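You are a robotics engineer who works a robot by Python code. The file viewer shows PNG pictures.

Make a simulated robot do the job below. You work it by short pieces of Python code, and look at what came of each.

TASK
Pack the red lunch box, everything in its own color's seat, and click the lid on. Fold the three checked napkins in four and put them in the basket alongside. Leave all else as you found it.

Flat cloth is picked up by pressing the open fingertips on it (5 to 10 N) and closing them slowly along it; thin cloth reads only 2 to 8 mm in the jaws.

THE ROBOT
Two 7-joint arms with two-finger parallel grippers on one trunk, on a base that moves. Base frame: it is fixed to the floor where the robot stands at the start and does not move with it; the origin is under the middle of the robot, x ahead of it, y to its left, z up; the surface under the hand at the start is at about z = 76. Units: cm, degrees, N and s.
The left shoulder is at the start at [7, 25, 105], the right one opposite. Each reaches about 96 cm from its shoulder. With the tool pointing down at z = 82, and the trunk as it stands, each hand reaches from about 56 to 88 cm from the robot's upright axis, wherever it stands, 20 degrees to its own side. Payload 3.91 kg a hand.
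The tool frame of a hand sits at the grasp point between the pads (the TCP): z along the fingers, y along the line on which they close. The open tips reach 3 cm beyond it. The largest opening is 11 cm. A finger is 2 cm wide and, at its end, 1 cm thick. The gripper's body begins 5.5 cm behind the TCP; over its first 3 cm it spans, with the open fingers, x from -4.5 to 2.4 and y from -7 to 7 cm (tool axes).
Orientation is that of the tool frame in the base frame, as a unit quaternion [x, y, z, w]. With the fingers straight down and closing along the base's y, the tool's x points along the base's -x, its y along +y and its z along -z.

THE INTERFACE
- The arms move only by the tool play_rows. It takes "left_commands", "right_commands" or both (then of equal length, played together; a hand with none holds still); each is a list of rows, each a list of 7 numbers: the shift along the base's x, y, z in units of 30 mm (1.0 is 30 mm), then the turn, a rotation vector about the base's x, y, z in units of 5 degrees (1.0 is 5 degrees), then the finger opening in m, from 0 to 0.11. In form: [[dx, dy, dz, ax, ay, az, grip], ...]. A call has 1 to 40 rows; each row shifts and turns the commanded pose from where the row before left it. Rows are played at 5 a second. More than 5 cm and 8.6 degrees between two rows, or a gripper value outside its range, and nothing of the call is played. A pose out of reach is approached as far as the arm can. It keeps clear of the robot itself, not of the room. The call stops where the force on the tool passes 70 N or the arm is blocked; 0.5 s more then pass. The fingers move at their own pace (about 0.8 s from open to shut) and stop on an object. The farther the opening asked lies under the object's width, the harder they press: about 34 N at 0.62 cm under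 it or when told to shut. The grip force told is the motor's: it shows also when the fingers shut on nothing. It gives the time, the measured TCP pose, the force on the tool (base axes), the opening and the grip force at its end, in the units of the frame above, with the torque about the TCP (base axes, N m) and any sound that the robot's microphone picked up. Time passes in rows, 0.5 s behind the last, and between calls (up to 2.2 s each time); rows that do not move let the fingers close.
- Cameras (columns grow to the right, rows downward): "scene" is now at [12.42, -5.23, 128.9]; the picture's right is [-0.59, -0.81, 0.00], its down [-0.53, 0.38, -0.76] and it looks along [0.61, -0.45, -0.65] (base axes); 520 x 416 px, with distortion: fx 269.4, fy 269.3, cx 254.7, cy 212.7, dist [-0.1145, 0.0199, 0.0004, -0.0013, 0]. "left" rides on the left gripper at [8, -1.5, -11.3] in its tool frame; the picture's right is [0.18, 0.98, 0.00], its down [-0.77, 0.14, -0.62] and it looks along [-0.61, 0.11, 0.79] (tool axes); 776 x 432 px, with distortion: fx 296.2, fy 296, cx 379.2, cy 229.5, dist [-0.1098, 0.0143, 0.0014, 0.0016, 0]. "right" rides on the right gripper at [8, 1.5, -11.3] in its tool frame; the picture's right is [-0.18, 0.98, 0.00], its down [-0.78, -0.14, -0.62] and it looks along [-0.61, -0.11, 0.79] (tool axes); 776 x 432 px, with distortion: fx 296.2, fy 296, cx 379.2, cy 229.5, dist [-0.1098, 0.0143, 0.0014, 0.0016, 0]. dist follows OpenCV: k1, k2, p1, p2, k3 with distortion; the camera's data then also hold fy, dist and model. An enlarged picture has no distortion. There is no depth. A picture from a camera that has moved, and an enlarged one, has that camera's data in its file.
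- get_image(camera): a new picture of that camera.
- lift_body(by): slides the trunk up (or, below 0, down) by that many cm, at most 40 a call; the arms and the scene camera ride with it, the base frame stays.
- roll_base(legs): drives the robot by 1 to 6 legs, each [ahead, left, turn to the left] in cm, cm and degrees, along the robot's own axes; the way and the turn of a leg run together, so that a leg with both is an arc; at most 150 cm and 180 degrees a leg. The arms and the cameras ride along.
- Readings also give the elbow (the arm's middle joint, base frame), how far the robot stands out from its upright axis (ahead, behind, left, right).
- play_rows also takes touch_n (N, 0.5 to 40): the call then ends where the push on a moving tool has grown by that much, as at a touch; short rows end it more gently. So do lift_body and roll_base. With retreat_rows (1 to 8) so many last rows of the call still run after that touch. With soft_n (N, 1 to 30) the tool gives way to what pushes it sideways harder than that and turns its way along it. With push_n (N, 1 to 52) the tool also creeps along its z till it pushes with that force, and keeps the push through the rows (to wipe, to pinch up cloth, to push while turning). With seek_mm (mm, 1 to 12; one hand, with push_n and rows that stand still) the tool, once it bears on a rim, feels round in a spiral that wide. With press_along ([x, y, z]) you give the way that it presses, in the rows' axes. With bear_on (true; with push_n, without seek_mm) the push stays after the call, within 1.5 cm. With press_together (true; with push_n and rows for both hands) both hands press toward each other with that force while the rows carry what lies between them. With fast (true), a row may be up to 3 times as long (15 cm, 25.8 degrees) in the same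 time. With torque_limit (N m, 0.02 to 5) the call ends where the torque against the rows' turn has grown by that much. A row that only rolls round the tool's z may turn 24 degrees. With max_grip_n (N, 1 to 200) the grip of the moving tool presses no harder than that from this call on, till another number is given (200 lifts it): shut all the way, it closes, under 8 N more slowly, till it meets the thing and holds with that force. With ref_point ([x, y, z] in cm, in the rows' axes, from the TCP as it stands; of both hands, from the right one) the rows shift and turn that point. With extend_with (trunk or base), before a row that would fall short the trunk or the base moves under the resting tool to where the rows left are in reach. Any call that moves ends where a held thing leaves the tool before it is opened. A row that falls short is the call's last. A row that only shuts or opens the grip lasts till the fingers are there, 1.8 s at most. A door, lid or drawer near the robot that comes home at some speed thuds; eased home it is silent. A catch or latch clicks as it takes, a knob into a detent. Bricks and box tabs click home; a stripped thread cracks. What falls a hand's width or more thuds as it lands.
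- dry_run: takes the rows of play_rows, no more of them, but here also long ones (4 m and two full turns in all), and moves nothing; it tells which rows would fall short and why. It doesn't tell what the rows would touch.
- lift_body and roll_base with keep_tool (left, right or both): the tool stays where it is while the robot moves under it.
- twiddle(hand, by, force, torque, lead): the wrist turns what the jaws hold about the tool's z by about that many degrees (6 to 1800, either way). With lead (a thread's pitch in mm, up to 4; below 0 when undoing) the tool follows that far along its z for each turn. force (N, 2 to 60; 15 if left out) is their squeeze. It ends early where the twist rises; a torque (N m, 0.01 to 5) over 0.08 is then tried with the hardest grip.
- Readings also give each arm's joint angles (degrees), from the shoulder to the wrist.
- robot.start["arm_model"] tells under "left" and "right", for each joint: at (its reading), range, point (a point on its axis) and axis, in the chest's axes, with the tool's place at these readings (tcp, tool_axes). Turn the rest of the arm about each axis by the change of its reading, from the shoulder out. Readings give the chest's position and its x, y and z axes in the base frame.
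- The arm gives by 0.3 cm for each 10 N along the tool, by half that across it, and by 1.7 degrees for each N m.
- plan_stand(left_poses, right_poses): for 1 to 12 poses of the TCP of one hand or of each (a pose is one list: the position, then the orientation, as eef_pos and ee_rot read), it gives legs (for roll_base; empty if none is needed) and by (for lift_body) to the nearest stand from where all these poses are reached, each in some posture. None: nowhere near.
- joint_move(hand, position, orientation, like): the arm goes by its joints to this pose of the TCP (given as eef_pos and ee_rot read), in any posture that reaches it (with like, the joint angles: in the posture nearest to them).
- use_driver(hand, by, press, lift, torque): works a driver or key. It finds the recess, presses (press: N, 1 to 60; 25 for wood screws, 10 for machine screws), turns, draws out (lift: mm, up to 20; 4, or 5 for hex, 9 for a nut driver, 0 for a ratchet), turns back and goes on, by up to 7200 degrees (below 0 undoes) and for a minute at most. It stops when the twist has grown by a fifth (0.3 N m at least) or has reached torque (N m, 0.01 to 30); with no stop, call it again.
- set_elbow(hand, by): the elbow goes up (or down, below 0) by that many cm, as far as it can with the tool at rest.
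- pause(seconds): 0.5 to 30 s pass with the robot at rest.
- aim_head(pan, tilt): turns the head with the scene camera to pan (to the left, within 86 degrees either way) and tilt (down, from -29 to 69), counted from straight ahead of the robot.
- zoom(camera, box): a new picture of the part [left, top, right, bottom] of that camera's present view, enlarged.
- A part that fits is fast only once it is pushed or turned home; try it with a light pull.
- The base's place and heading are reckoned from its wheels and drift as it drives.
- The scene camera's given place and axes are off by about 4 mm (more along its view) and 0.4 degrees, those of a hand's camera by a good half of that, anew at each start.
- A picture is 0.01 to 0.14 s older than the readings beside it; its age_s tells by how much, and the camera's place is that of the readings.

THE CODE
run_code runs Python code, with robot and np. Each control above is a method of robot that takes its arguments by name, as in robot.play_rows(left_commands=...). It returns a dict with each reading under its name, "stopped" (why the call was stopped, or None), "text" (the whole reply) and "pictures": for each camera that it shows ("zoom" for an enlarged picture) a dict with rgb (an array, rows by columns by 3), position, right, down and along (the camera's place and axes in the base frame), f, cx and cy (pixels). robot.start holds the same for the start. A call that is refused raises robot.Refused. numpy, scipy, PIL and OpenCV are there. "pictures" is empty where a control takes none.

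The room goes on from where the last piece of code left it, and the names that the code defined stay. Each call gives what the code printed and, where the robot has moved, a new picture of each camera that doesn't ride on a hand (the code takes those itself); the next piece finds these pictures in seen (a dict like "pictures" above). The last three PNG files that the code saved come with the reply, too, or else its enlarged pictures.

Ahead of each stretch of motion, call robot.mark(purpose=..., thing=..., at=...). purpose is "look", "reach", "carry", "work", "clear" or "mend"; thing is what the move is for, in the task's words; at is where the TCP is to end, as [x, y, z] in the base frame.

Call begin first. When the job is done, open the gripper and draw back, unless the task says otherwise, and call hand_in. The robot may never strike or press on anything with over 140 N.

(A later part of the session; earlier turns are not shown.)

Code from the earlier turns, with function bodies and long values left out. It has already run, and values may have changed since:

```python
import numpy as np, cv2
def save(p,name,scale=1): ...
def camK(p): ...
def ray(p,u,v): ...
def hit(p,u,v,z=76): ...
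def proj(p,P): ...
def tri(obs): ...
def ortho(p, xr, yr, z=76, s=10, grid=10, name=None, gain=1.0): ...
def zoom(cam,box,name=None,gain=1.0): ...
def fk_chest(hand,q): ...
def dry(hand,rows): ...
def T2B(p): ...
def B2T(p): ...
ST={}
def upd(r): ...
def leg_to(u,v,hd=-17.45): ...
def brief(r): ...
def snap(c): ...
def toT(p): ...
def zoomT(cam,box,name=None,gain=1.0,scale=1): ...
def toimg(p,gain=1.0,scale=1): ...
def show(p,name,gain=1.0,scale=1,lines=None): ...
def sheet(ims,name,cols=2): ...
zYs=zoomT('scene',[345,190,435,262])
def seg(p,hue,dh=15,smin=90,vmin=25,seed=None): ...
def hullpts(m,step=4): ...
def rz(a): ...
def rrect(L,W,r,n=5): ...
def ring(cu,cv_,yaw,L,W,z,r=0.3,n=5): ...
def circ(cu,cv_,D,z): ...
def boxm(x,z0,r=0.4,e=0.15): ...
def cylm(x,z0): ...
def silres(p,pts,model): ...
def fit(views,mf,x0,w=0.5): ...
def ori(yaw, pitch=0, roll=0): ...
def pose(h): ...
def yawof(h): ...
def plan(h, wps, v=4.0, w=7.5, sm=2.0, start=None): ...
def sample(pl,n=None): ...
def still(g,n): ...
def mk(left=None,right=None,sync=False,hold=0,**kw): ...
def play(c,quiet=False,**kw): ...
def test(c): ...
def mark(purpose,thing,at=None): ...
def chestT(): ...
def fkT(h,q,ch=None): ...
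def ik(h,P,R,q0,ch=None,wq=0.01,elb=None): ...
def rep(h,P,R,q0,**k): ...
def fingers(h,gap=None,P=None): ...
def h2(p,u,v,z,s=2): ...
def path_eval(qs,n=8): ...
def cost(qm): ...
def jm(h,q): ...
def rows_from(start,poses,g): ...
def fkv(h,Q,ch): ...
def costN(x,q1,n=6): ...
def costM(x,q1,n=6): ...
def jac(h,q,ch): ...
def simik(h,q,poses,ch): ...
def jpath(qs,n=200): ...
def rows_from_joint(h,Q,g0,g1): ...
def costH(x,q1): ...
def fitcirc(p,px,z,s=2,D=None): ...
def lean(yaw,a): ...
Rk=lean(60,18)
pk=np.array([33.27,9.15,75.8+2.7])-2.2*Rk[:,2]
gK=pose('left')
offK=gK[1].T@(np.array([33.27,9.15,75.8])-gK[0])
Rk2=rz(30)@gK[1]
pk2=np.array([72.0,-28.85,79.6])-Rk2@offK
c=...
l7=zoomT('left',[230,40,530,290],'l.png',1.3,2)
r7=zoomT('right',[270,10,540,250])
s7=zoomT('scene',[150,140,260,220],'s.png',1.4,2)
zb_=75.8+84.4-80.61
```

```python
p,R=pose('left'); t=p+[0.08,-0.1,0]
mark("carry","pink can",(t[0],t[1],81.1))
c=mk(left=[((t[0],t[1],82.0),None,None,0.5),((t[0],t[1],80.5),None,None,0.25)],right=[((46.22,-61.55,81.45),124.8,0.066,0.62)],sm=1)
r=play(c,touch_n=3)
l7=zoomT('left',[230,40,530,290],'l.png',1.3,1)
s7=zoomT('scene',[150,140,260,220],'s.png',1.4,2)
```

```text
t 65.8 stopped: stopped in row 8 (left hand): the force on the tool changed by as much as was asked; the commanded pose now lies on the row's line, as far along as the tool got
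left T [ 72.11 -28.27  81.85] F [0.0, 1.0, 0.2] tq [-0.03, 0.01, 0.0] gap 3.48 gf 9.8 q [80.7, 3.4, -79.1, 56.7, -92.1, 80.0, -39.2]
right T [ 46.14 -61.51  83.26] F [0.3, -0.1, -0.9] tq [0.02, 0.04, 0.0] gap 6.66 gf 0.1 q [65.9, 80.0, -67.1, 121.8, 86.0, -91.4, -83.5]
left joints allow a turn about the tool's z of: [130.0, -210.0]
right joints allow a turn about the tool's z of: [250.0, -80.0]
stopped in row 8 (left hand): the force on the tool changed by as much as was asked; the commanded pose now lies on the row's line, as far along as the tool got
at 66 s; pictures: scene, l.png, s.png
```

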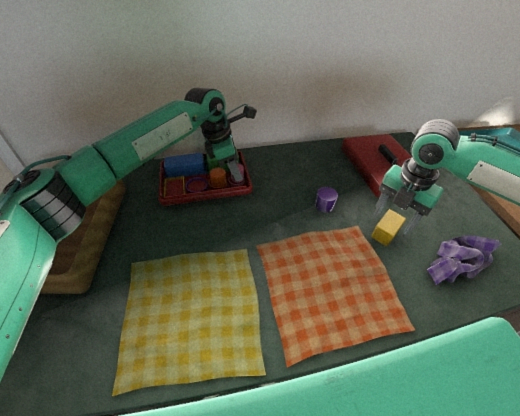

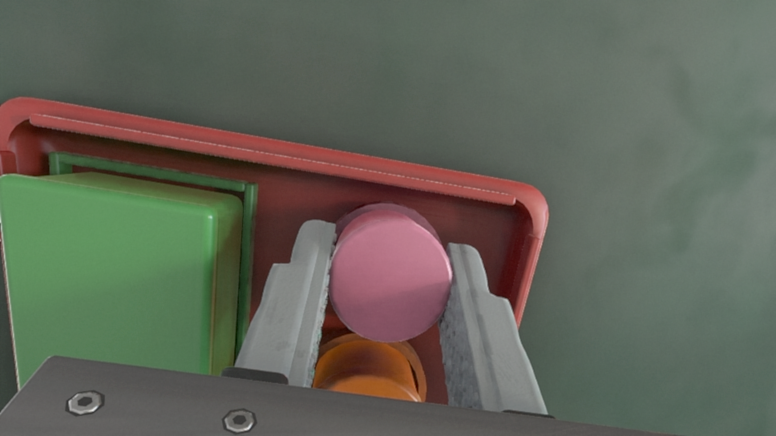

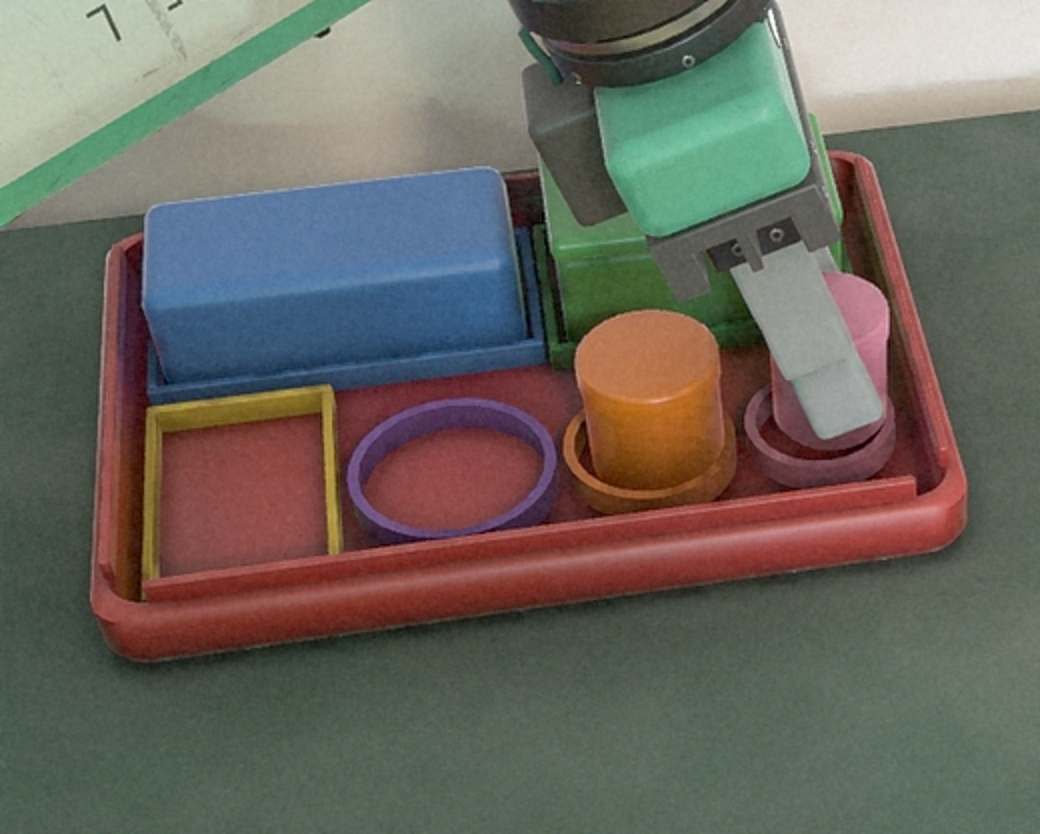

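```python
s8=zoomT('scene',[218,162,256,194],'s.png',1.5,2)
l8=zoomT('left',[330,120,440,200],'l.png',1.3,1.5)
print('scene ring',fitcirc(s7,[(744,428),(820,467),(896,415),(770,457),(875,450)],77.2),'can bottom',fitcirc(s7,[(775,420),(800,442),(835,450),(870,438),(885,418)],77.2))
```

```text
scene ring (array([ 71.64, -28.55,   4.66]), np.float64(0.01)) can bottom (array([ 71.73, -28.92,   3.4 ]), np.float64(0.07))
at 66 s; pictures: s.png, l.png
```

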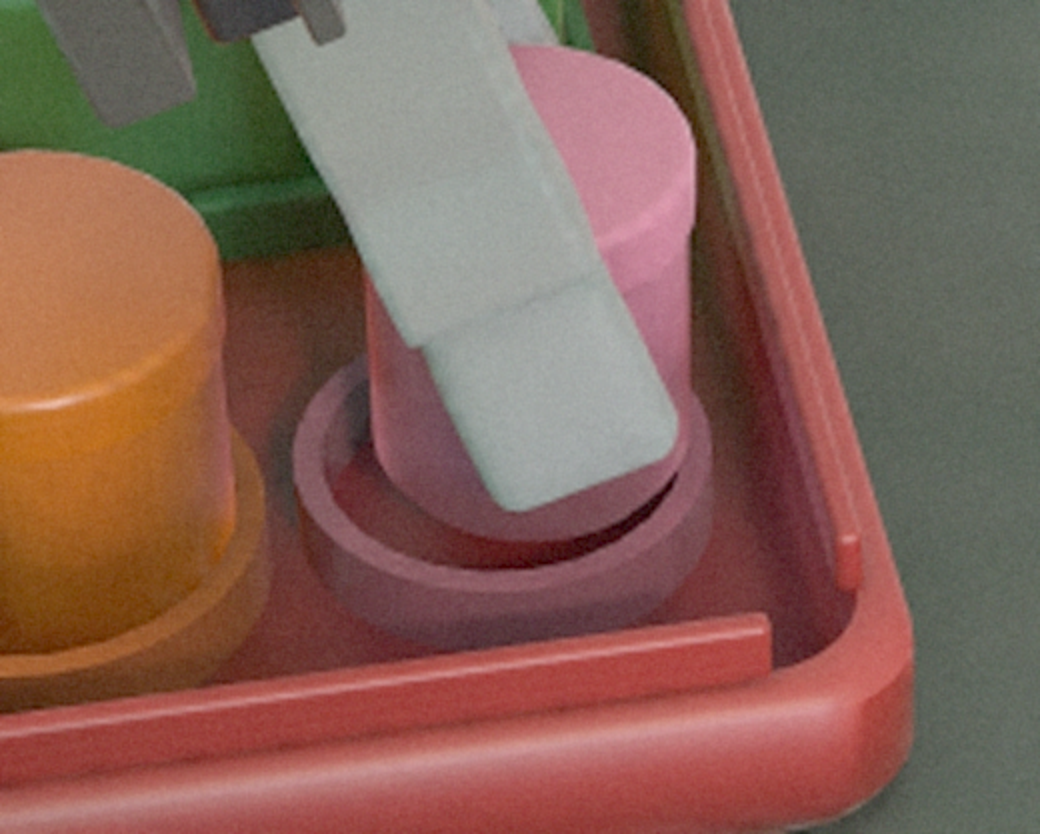

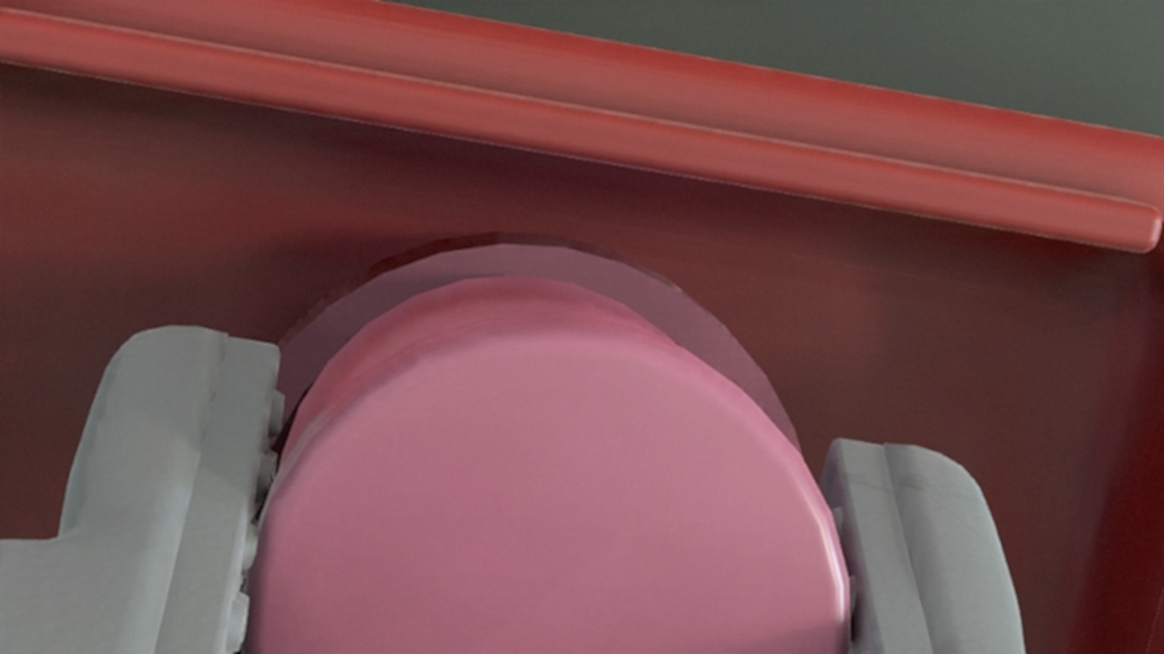

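```python
p,R=pose('left'); t=p+[-0.03,0.3,0]
mark("carry","pink can",(t[0],t[1],81.1))
c=mk(left=[((t[0],t[1],81.9),None,None,0.15),((t[0],t[1],80.5),None,None,0.25)],right=[((46.22,-61.55,81.45),124.8,0.066,0.55)],sm=1)
r=play(c,touch_n=3)
s8=zoomT('scene',[150,140,260,220],'s.png',1.4,2)
```

```text
t 67.9 stopped: stopped in row 8 (left hand): the force on the tool changed by as much as was asked; the commanded pose now lies on the row's line, as far along as the tool got
left T [ 72.11 -27.98  81.08] F [0.8, 0.9, 1.2] tq [-0.01, 0.03, 0.0] gap 3.48 gf 10.1 q [80.1, 3.8, -79.3, 56.9, -92.3, 79.5, -39.5]
right T [ 46.19 -61.57  81.41] F [0.1, -0.3, -0.3] tq [0.04, 0.02, 0.01] gap 6.66 gf 0.1 q [64.0, 79.9, -68.1, 121.6, 84.0, -88.9, -84.2]
left joints allow a turn about the tool's z of: [130.0, -210.0]
right joints allow a turn about the tool's z of: [250.0, -80.0]
stopped in row 8 (left hand): the force on the tool changed by as much as was asked; the commanded pose now lies on the row's line, as far along as the tool got
at 68 s; pictures: scene, s.png
```

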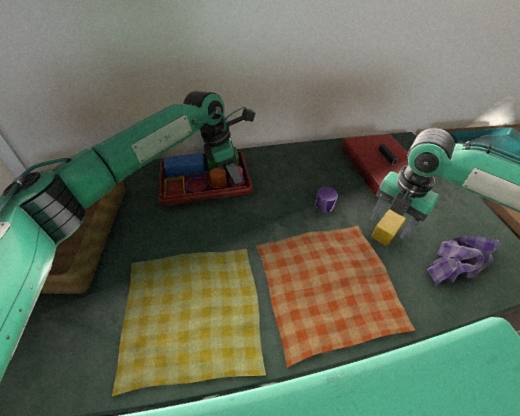

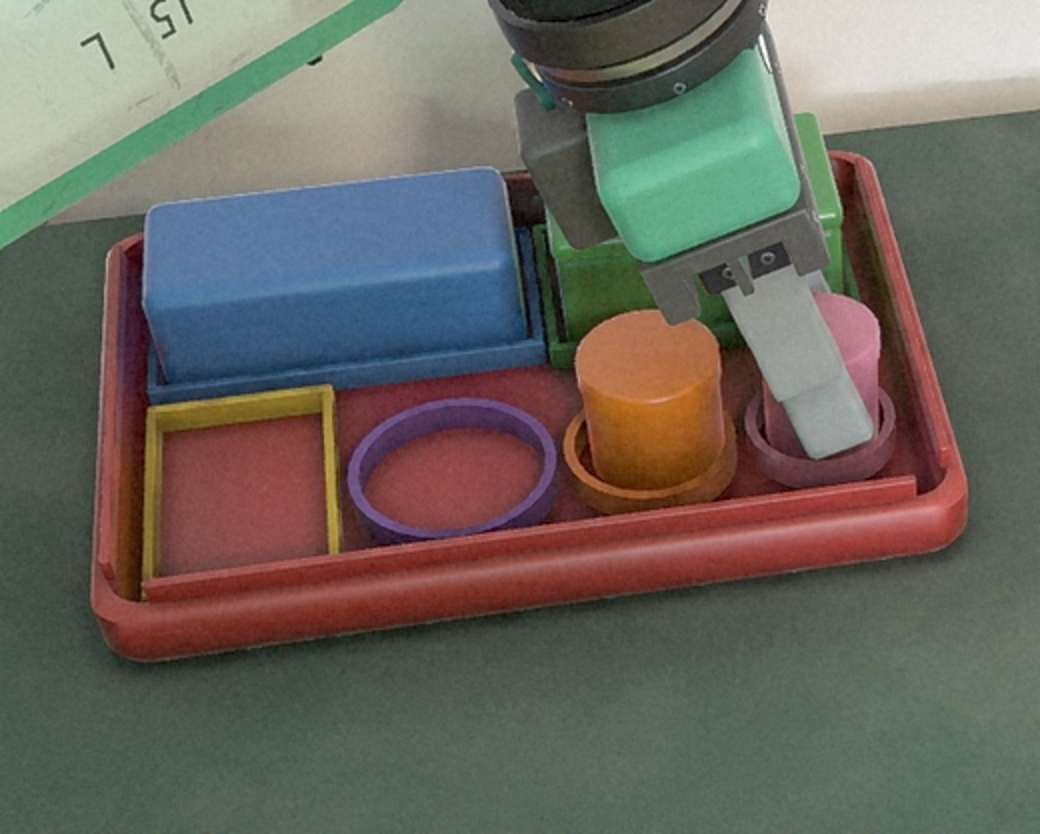

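```python
mark("reach","yellow box",(46.2,-61.55,81.4))
r=play({'left_commands':still(0.045,3),'right_commands':still(0.0,3)},max_grip_n=13)
gY=pose('right'); p,R=pose('left')
if 4.0<ST['right_finger_gap']<5:
    c=mk(left=[(p+[0,1,6.5],None,None,3),((62,-16,91),),((43,6,92),90,0.05)],
     right=[(gY[0]+[0.3,0.3,7],None,None,1.6),((58,-37,89),150),((70.8,-12.5,88.3),180),((71.6,-11.35,85.6),180,None,2)],v=4.4)
    mark("carry","yellow box",(71.6,-11.35,85.6))
    if test(c): r=play(c)
r8=zoomT('right',[230,0,560,290],'r.png',1.3,2)
s8=zoomT('scene',[150,140,260,220],'s.png',1.4,2)
```

```text
t 69.9 stopped: None
left T [ 72.07 -27.98  81.07] F [0.3, 0.3, 0.2] tq [-0.03, 0.05, -0.01] gap 4.5 gf 0.1 q [80.1, 4.1, -79.4, 57.5, -92.6, 79.1, -39.2]
right T [ 46.19 -61.56  81.42] F [0.5, -0.5, -0.2] tq [0.05, 0.01, 0.01] gap 4.55 gf 12.8 q [63.9, 80.0, -68.0, 121.6, 84.0, -88.7, -84.2]
left joints allow a turn about the tool's z of: [130.0, -210.0]
right joints allow a turn about the tool's z of: [250.0, -80.0]
21 rows: every row is in reach
t 75.3 stopped: None
left T [43.03  5.98 91.95] F [0.1, 0.1, -0.1] tq [-0.02, 0.01, 0.01] gap 5.1 gf 0.1 q [86.2, 62.0, -73.5, 131.8, -82.8, 100.7, -19.8]
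right T [ 71.64 -11.4   85.59] F [0.1, -0.1, -0.9] tq [0.01, 0.03, 0.0] gap 4.55 gf 13.0 q [85.1, -4.4, -78.9, 50.1, 78.4, -95.6, -126.1]
left joints allow a turn about the tool's z of: [150.0, -190.0]
right joints allow a turn about the tool's z of: [300.0, -40.0]
at 75 s; pictures: scene, r.png, s.png
```

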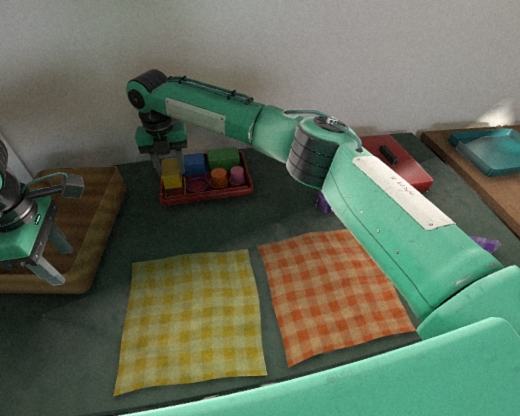

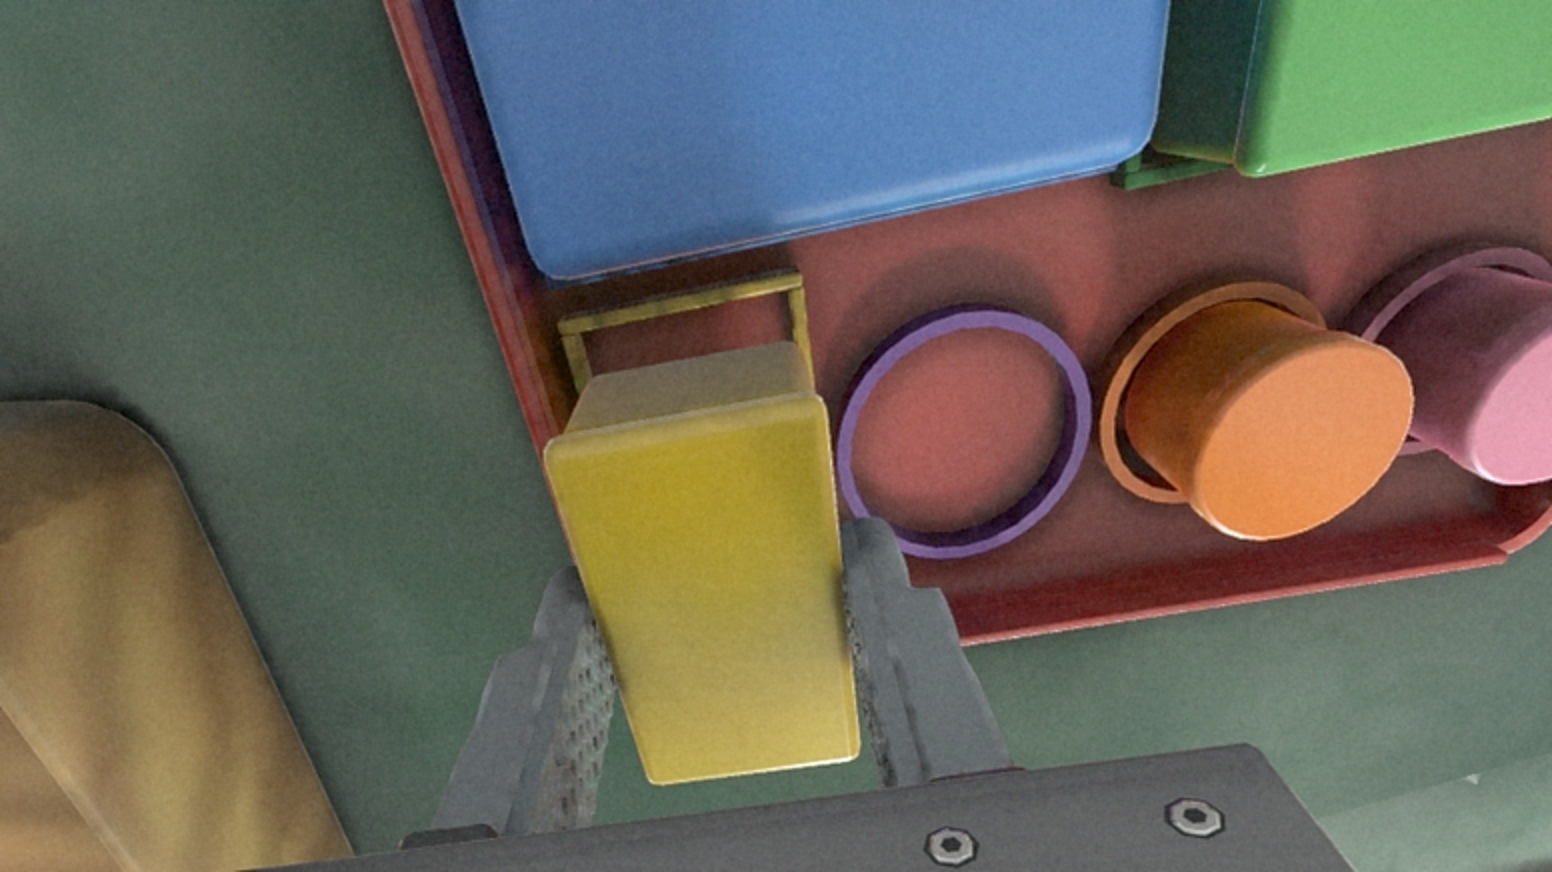

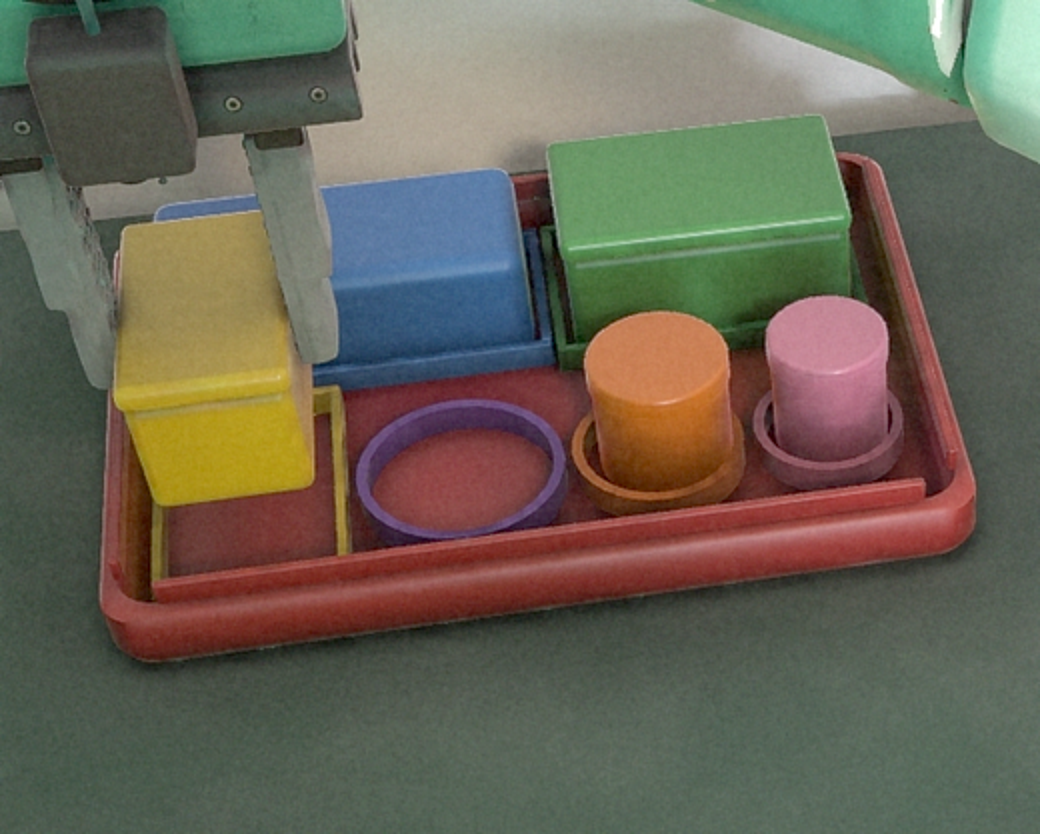

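```python
print('cam',r8['position'].round(2),yawof('right'))
for z in(77.1,77.3):
    print('seat inner',h2(r8,576,334,z).round(2),h2(r8,791,291,z).round(2),'purple ring',fitcirc(r8,[(851,460),(900,356),(990,326),(1076,400),(1035,505),(945,545),(880,520)],z))
zb_=75.8+85.59-81.42
print('item bottom',h2(r8,597,375,zb_+.1).round(2),h2(r8,787,341,zb_+.1).round(2))
print('item top',[h2(r8,u,v,zb_+4.15).round(2) for u,v in[(545,460),(648,778),(826,412),(860,752)]])
print('scene seat',h2(s8,165,570,77.2).round(2),h2(s8,337,545,77.2).round(2),'item',h2(s8,152,503,zb_).round(2),h2(s8,314,485,zb_).round(2))
```

```text
cam [ 79.57 -12.85  96.87] 179.7306743251688
seat inner [75.64 -8.67 77.1 ] [ 75.62 -13.67  77.1 ] purple ring (array([ 71.39, -17.42,   5.54]), np.float64(0.03))
seat inner [75.68 -8.72 77.3 ] [ 75.66 -13.66  77.3 ] purple ring (array([ 71.47, -17.37,   5.48]), np.float64(0.03))
item bottom [75.41 -9.49 80.07] [ 75.34 -13.35  80.07]
item top [array([75.28, -9.09, 84.12]), array([68.06, -9.01, 84.12]), array([ 75.2 , -13.69,  84.12]), array([ 67.95, -13.62,  84.12])]
scene seat [68.92 -8.87 77.2 ] [ 68.98 -13.73  77.2 ] item [68.7  -9.18 79.97] [ 68.54 -13.61  79.97]
at 75 s; pictures: none, as the robot has not moved
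```

```python
mark("carry","yellow box",(71.66,-11.24,81.9))
c=mk(right=[((71.66,-11.24,84.4),180.1,None,0.5),((71.66,-11.24,82.7),None,None,0.5),((71.66,-11.24,81.3),None,None,0.25)],sm=1)
r=play(c,touch_n=3.5)
r8=zoomT('right',[230,0,560,290],'r.png',1.3,1)
s8=zoomT('scene',[150,140,260,220],'s.png',1.4,2)
```

```text
t 78.2 stopped: stopped in row 12 (right hand): the force on the tool changed by as much as was asked; the commanded pose now lies on the row's line, as far along as the tool got
left T [43.02  6.   91.95] F [0.1, 0.3, 0.1] tq [-0.04, 0.01, -0.01] gap 5.1 gf 0.2 q [86.2, 62.0, -73.5, 131.8, -82.8, 100.7, -19.8]
right T [ 71.6  -11.23  81.98] F [0.6, -0.5, 0.0] tq [0.07, 0.05, -0.01] gap 4.55 gf 12.3 q [82.1, -4.5, -79.5, 49.8, 76.6, -92.9, -126.9]
right joints allow a turn about the tool's z of: [310.0, -40.0]
stopped in row 12 (right hand): the force on the tool changed by as much as was asked; the commanded pose now lies on the row's line, as far along as the tool got
at 78 s; pictures: scene, r.png, s.png
```

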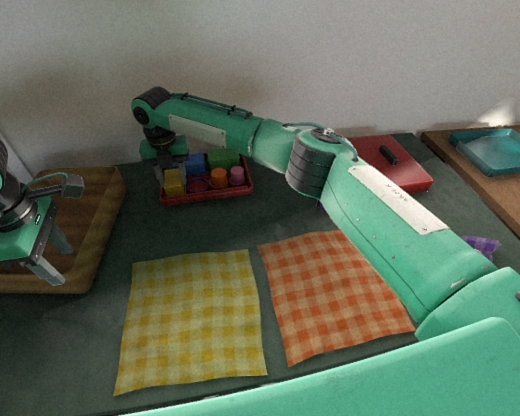

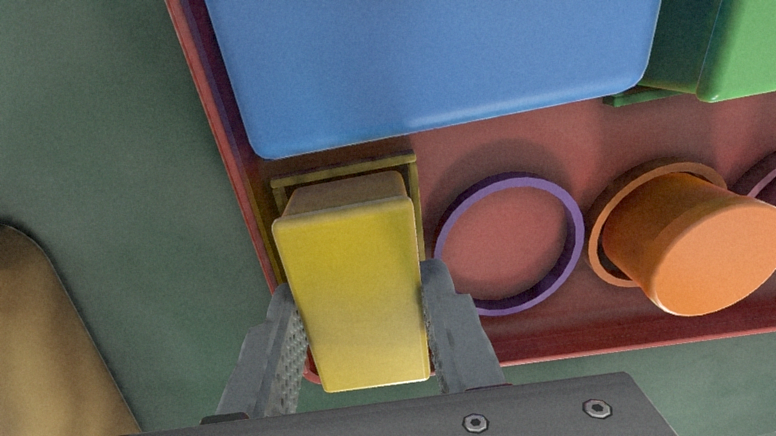

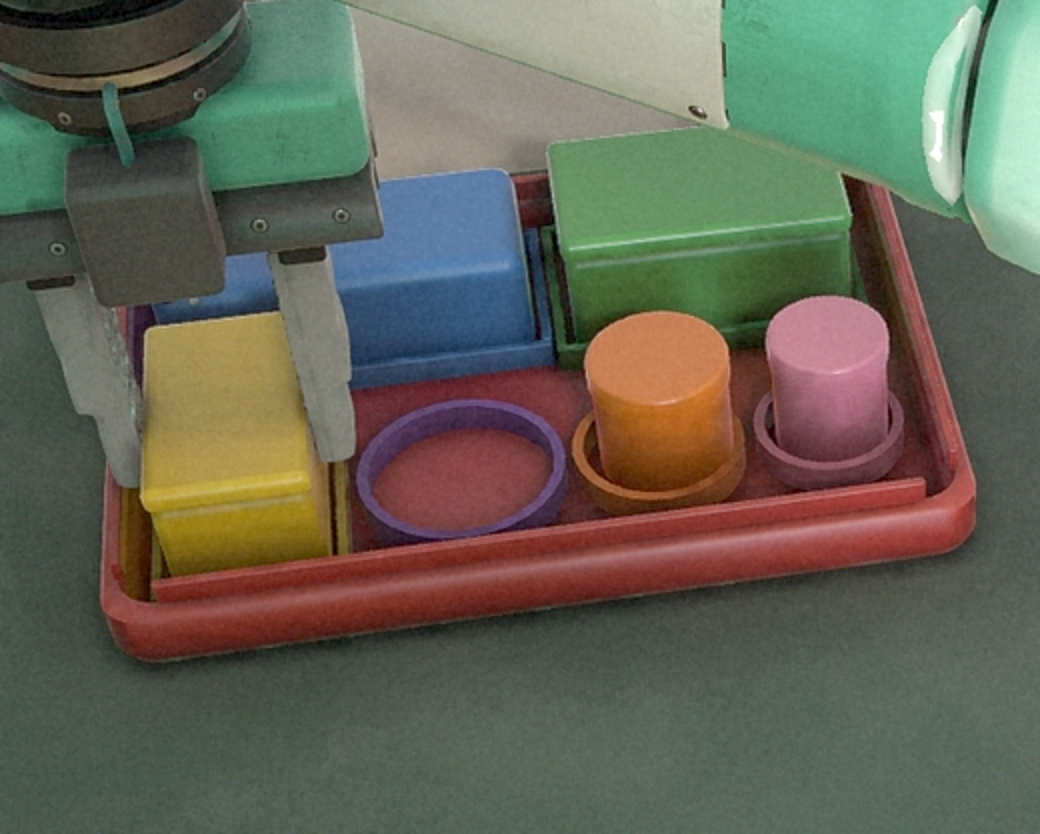

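```python
mark("clear","yellow box",(71.6,-11.2,87))
r=play({'right_commands':still(0.057,2)},quiet=True)
c=mk(right=[((71.6,-11.3,87.5),None,None,3),((69,-19,89),160),((58.8,-48.5,88.5),90,0.078),((58.1,-50,86.3),None,None,2.5)],v=4.6,w=8.2)
mark("reach","purple can",(58.1,-50,86.3))
if test(c): r=play(c)
r9=zoomT('right',[270,40,540,260])
vp=[(r9,hullpts(seg(r9,135,15,35)))]
xp,e=fit(vp,lambda x:cylm(x,75.8),[58.1,-50,5,4.4]); print('purple',xp.round(2),e)
show(r9,'r.png',1.2,1.5,cylm(xp,75.8))
s8=zoomT('scene',[150,140,260,220],'s.png',1.4,2)
```

```text
16 rows: every row is in reach
t 83.3 stopped: None
left T [43.01  5.91 91.99] F [0.0, 0.2, 0.0] tq [-0.02, -0.01, 0.0] gap 5.1 gf 0.1 q [86.2, 62.1, -73.5, 131.7, -82.7, 100.7, -20.0]
right T [ 58.2  -50.04  86.29] F [0.1, -0.7, -0.4] tq [0.1, 0.02, 0.0] gap 7.83 gf 0.1 q [75.4, 54.2, -69.5, 105.4, 83.9, -100.1, -40.6]
right joints allow a turn about the tool's z of: [210.0, -130.0]
purple [ 58.18 -49.67   5.31   4.07] 1.1018027497108926
at 83 s; pictures: scene, r.png, s.png
```

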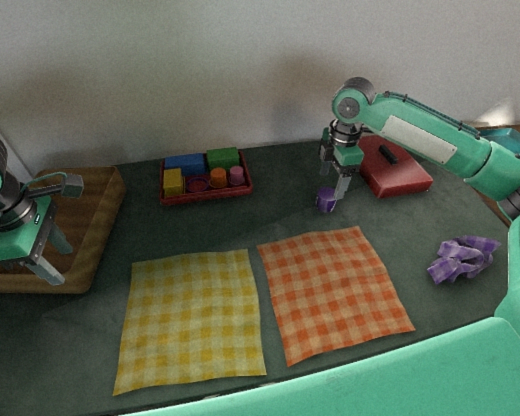

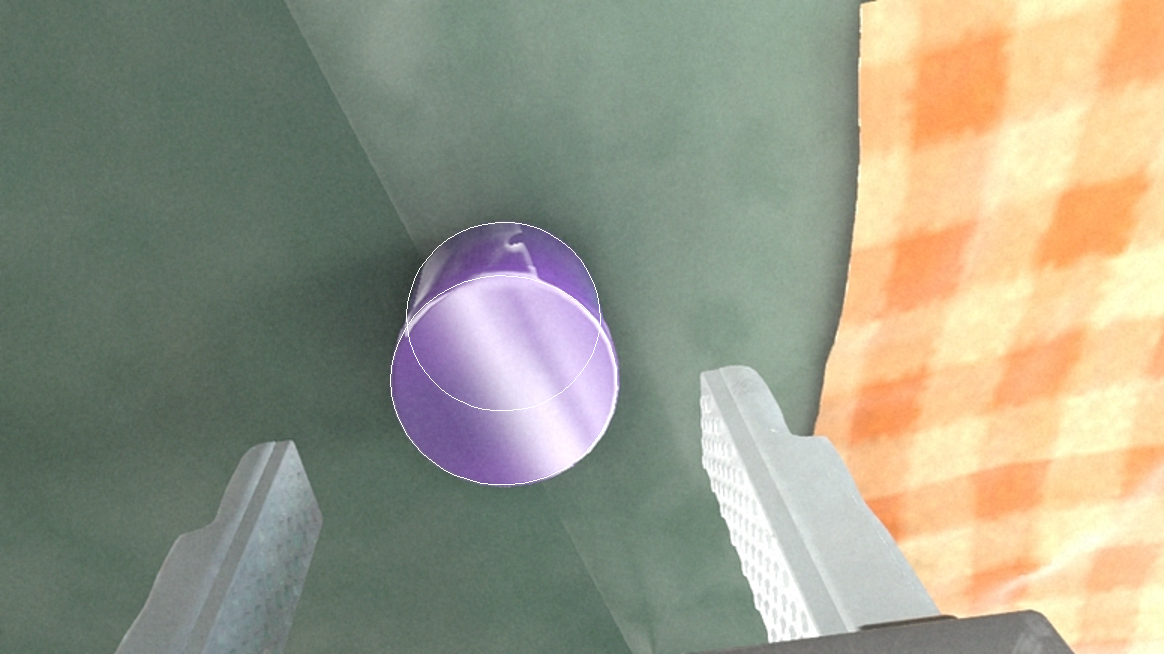

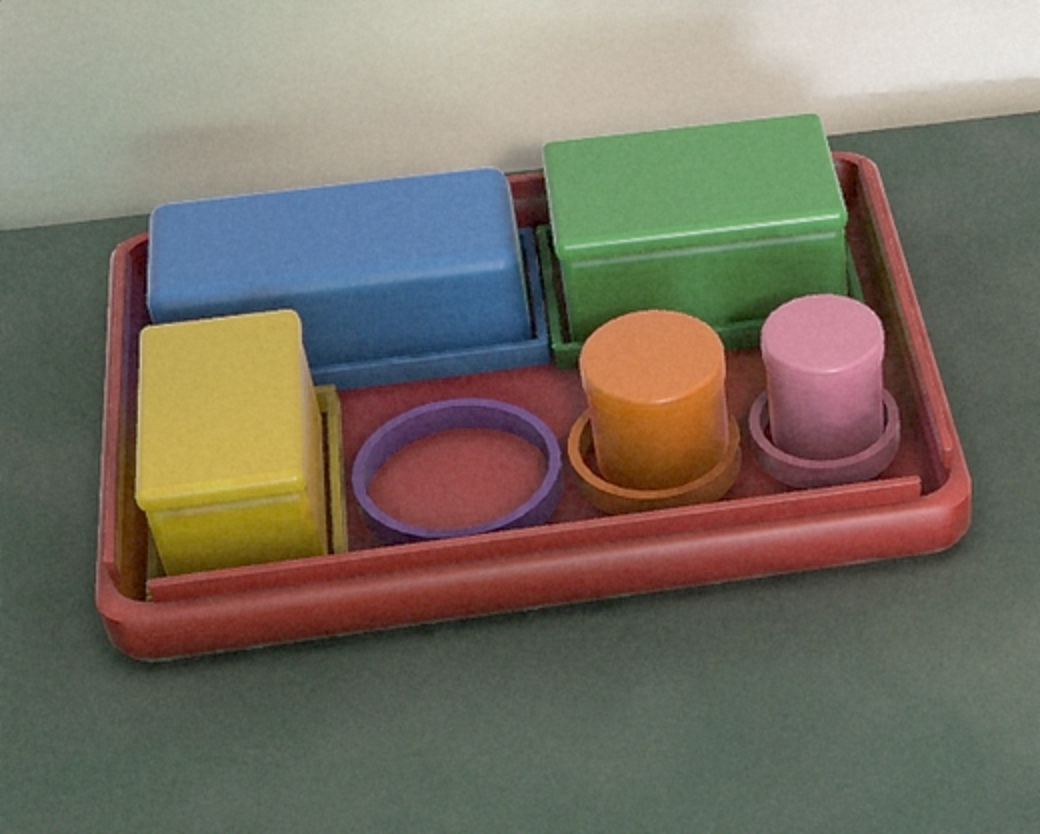

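```python
mark("reach","purple can",(58.18,-49.85,81.45))
r=play(mk(right=[((58.18,-49.85,81.45),90,0.07)],v=2.2),quiet=True)
r=play({'right_commands':still(0.0,3)},max_grip_n=12); gP=pose('right')
if 4.5<ST['right_finger_gap']<5.5:
    c=mk(right=[(gP[0]+[0.3,0.5,7],None,None,3),((71,-18.3,88.8),90),((71.42,-17.4,85.3),90,None,2)],v=4.4)
    mark("carry","purple can",(71.42,-17.4,85.3))
    if test(c): r=play(c)
r9=zoomT('right',[230,40,560,290],'r.png',1.3,2)
s9=zoomT('scene',[170,150,240,206],'s.png',1.4,2)
```

```text
t 87.1 stopped: None
left T [43.    5.91 91.99] F [-0.1, 0.2, 0.0] tq [-0.03, -0.02, 0.0] gap 5.1 gf 0.0 q [86.2, 62.1, -73.5, 131.7, -82.7, 100.7, -20.0]
right T [ 58.09 -49.79  81.47] F [0.4, -0.4, -0.7] tq [0.05, 0.07, 0.0] gap 5.12 gf 10.2 q [71.1, 54.0, -71.1, 105.1, 80.2, -96.0, -40.9]
right joints allow a turn about the tool's z of: [220.0, -130.0]
14 rows: every row is in reach
t 91.0 stopped: None
left T [43.02  5.98 91.93] F [0.0, 0.3, 0.1] tq [-0.04, -0.01, 0.0] gap 5.1 gf 0.0 q [86.1, 62.1, -73.6, 131.8, -82.9, 100.6, -19.9]
right T [ 71.43 -17.51  85.24] F [0.4, -0.4, -1.2] tq [0.07, 0.07, 0.0] gap 5.12 gf 9.6 q [82.0, 4.4, -75.1, 60.4, 75.6, -98.1, -35.9]
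right joints allow a turn about the tool's z of: [210.0, -130.0]
at 91 s; pictures: scene, r.png, s.png
```

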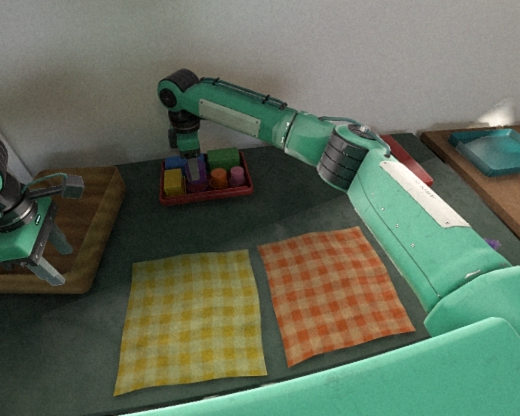

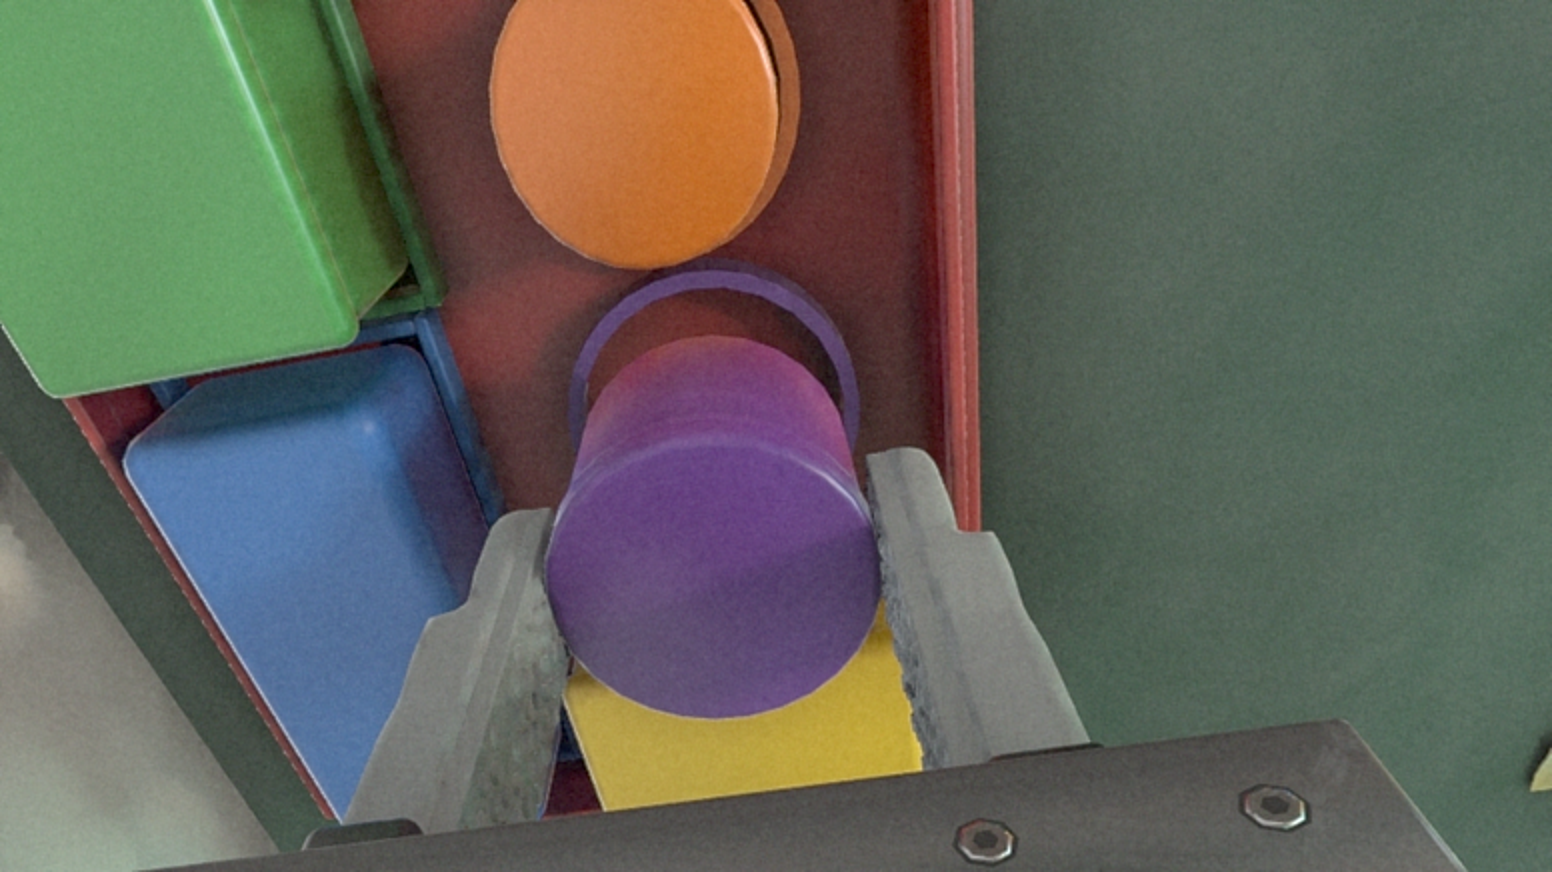

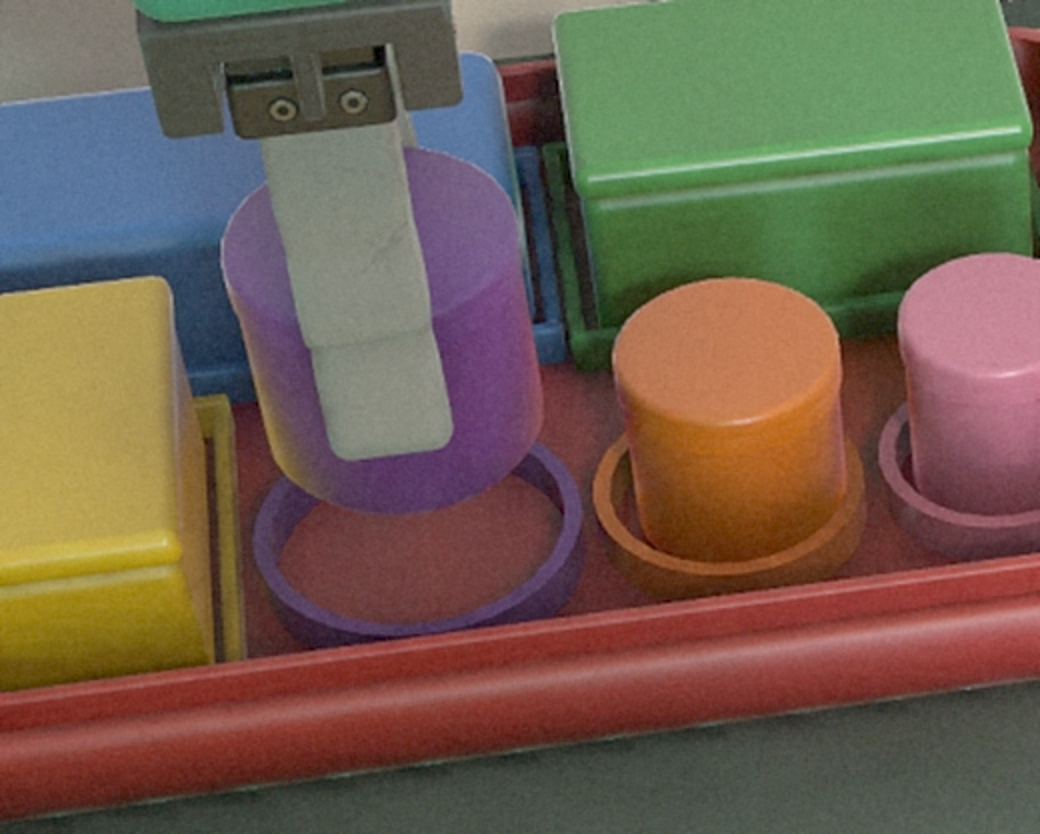

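```python
print('cam',r9['position'].round(2))
for z in(77.1,77.3): print('ring inner',fitcirc(r9,[(587,385),(615,333),(665,296),(720,286),(790,312),(840,385)],z),fitcirc(r9,[(587,385),(615,333),(665,296),(720,286),(790,312),(840,385)],z,D=5.45))
zb_=75.8+85.24-81.47
for dz in(0,-0.2): print('can bottom',fitcirc(r9,[(593,412),(630,365),(670,342),(715,336),(785,355),(835,410)],zb_+0.1+dz),fitcirc(r9,[(593,412),(630,365),(670,342),(715,336),(785,355),(835,410)],zb_+0.1+dz,D=5.0),'top',fitcirc(r9,[(548,570),(590,672),(720,718),(840,665),(880,565)],zb_+4.25+dz))
print('scene ring',fitcirc(s9,[(252,545),(300,618),(400,636),(520,600),(584,510)],77.2),'can bottom',fitcirc(s9,[(275,465),(320,498),(400,512),(490,488),(541,425)],zb_))
```

```text
cam [ 69.89 -25.52  96.52]
ring inner (array([ 71.53, -17.38,   5.53]), np.float64(0.03)) (array([ 71.52, -17.43]), np.float64(0.04))
ring inner (array([ 71.51, -17.47,   5.47]), np.float64(0.03)) (array([ 71.51, -17.48]), np.float64(0.03))
can bottom (array([ 71.47, -17.54,   5.01]), np.float64(0.01)) (array([ 71.47, -17.55]), np.float64(0.01)) top (array([ 71.5 , -17.37,   5.27]), np.float64(0.04))
can bottom (array([ 71.49, -17.44,   5.07]), np.float64(0.01)) (array([ 71.48, -17.49]), np.float64(0.02)) top (array([ 71.53, -17.24,   5.35]), np.float64(0.04))
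scene ring (array([ 71.64, -17.43,   6.24]), np.float64(0.06)) can bottom (array([ 71.78, -17.62,   5.05]), np.float64(0.04))
at 91 s; pictures: none, as the robot has not moved
```

```python
mark("carry","purple can",(71.45,-17.38,81.95))
c=mk(right=[((71.45,-17.38,84.4),90,None,0.5),((71.45,-17.38,82.7),None,None,0.5),((71.45,-17.38,81.3),None,None,0.25)],sm=1)
r=play(c,touch_n=3.5)
s9=zoomT('scene',[150,140,260,220],'s.png',1.4,2)
r9=toT(snap('right')); ortho(r9,(62,90),(-38,-2),z=78.6,s=28,grid=2,name='o.png',gain=1.4)
zL=zoomT('scene',[335,120,440,204],'l.png',1.2,2)
```

```text
t 93.8 stopped: stopped in row 11 (right hand): the force on the tool changed by as much as was asked; the commanded pose now lies on the row's line, as far along as the tool got
left T [43.02  5.98 91.93] F [0.1, 0.2, 0.0] tq [-0.04, 0.0, -0.01] gap 5.1 gf 0.0 q [86.3, 62.0, -73.5, 131.8, -82.6, 100.8, -19.8]
right T [ 71.46 -17.33  82.01] F [0.8, -0.8, -0.4] tq [0.02, 0.08, 0.0] gap 5.12 gf 9.6 q [80.4, 4.3, -77.3, 59.7, 75.3, -95.2, -36.1]
right joints allow a turn about the tool's z of: [220.0, -130.0]
stopped in row 11 (right hand): the force on the tool changed by as much as was asked; the commanded pose now lies on the row's line, as far along as the tool got
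at 94 s; pictures: scene, s.png, o.png, l.png
```

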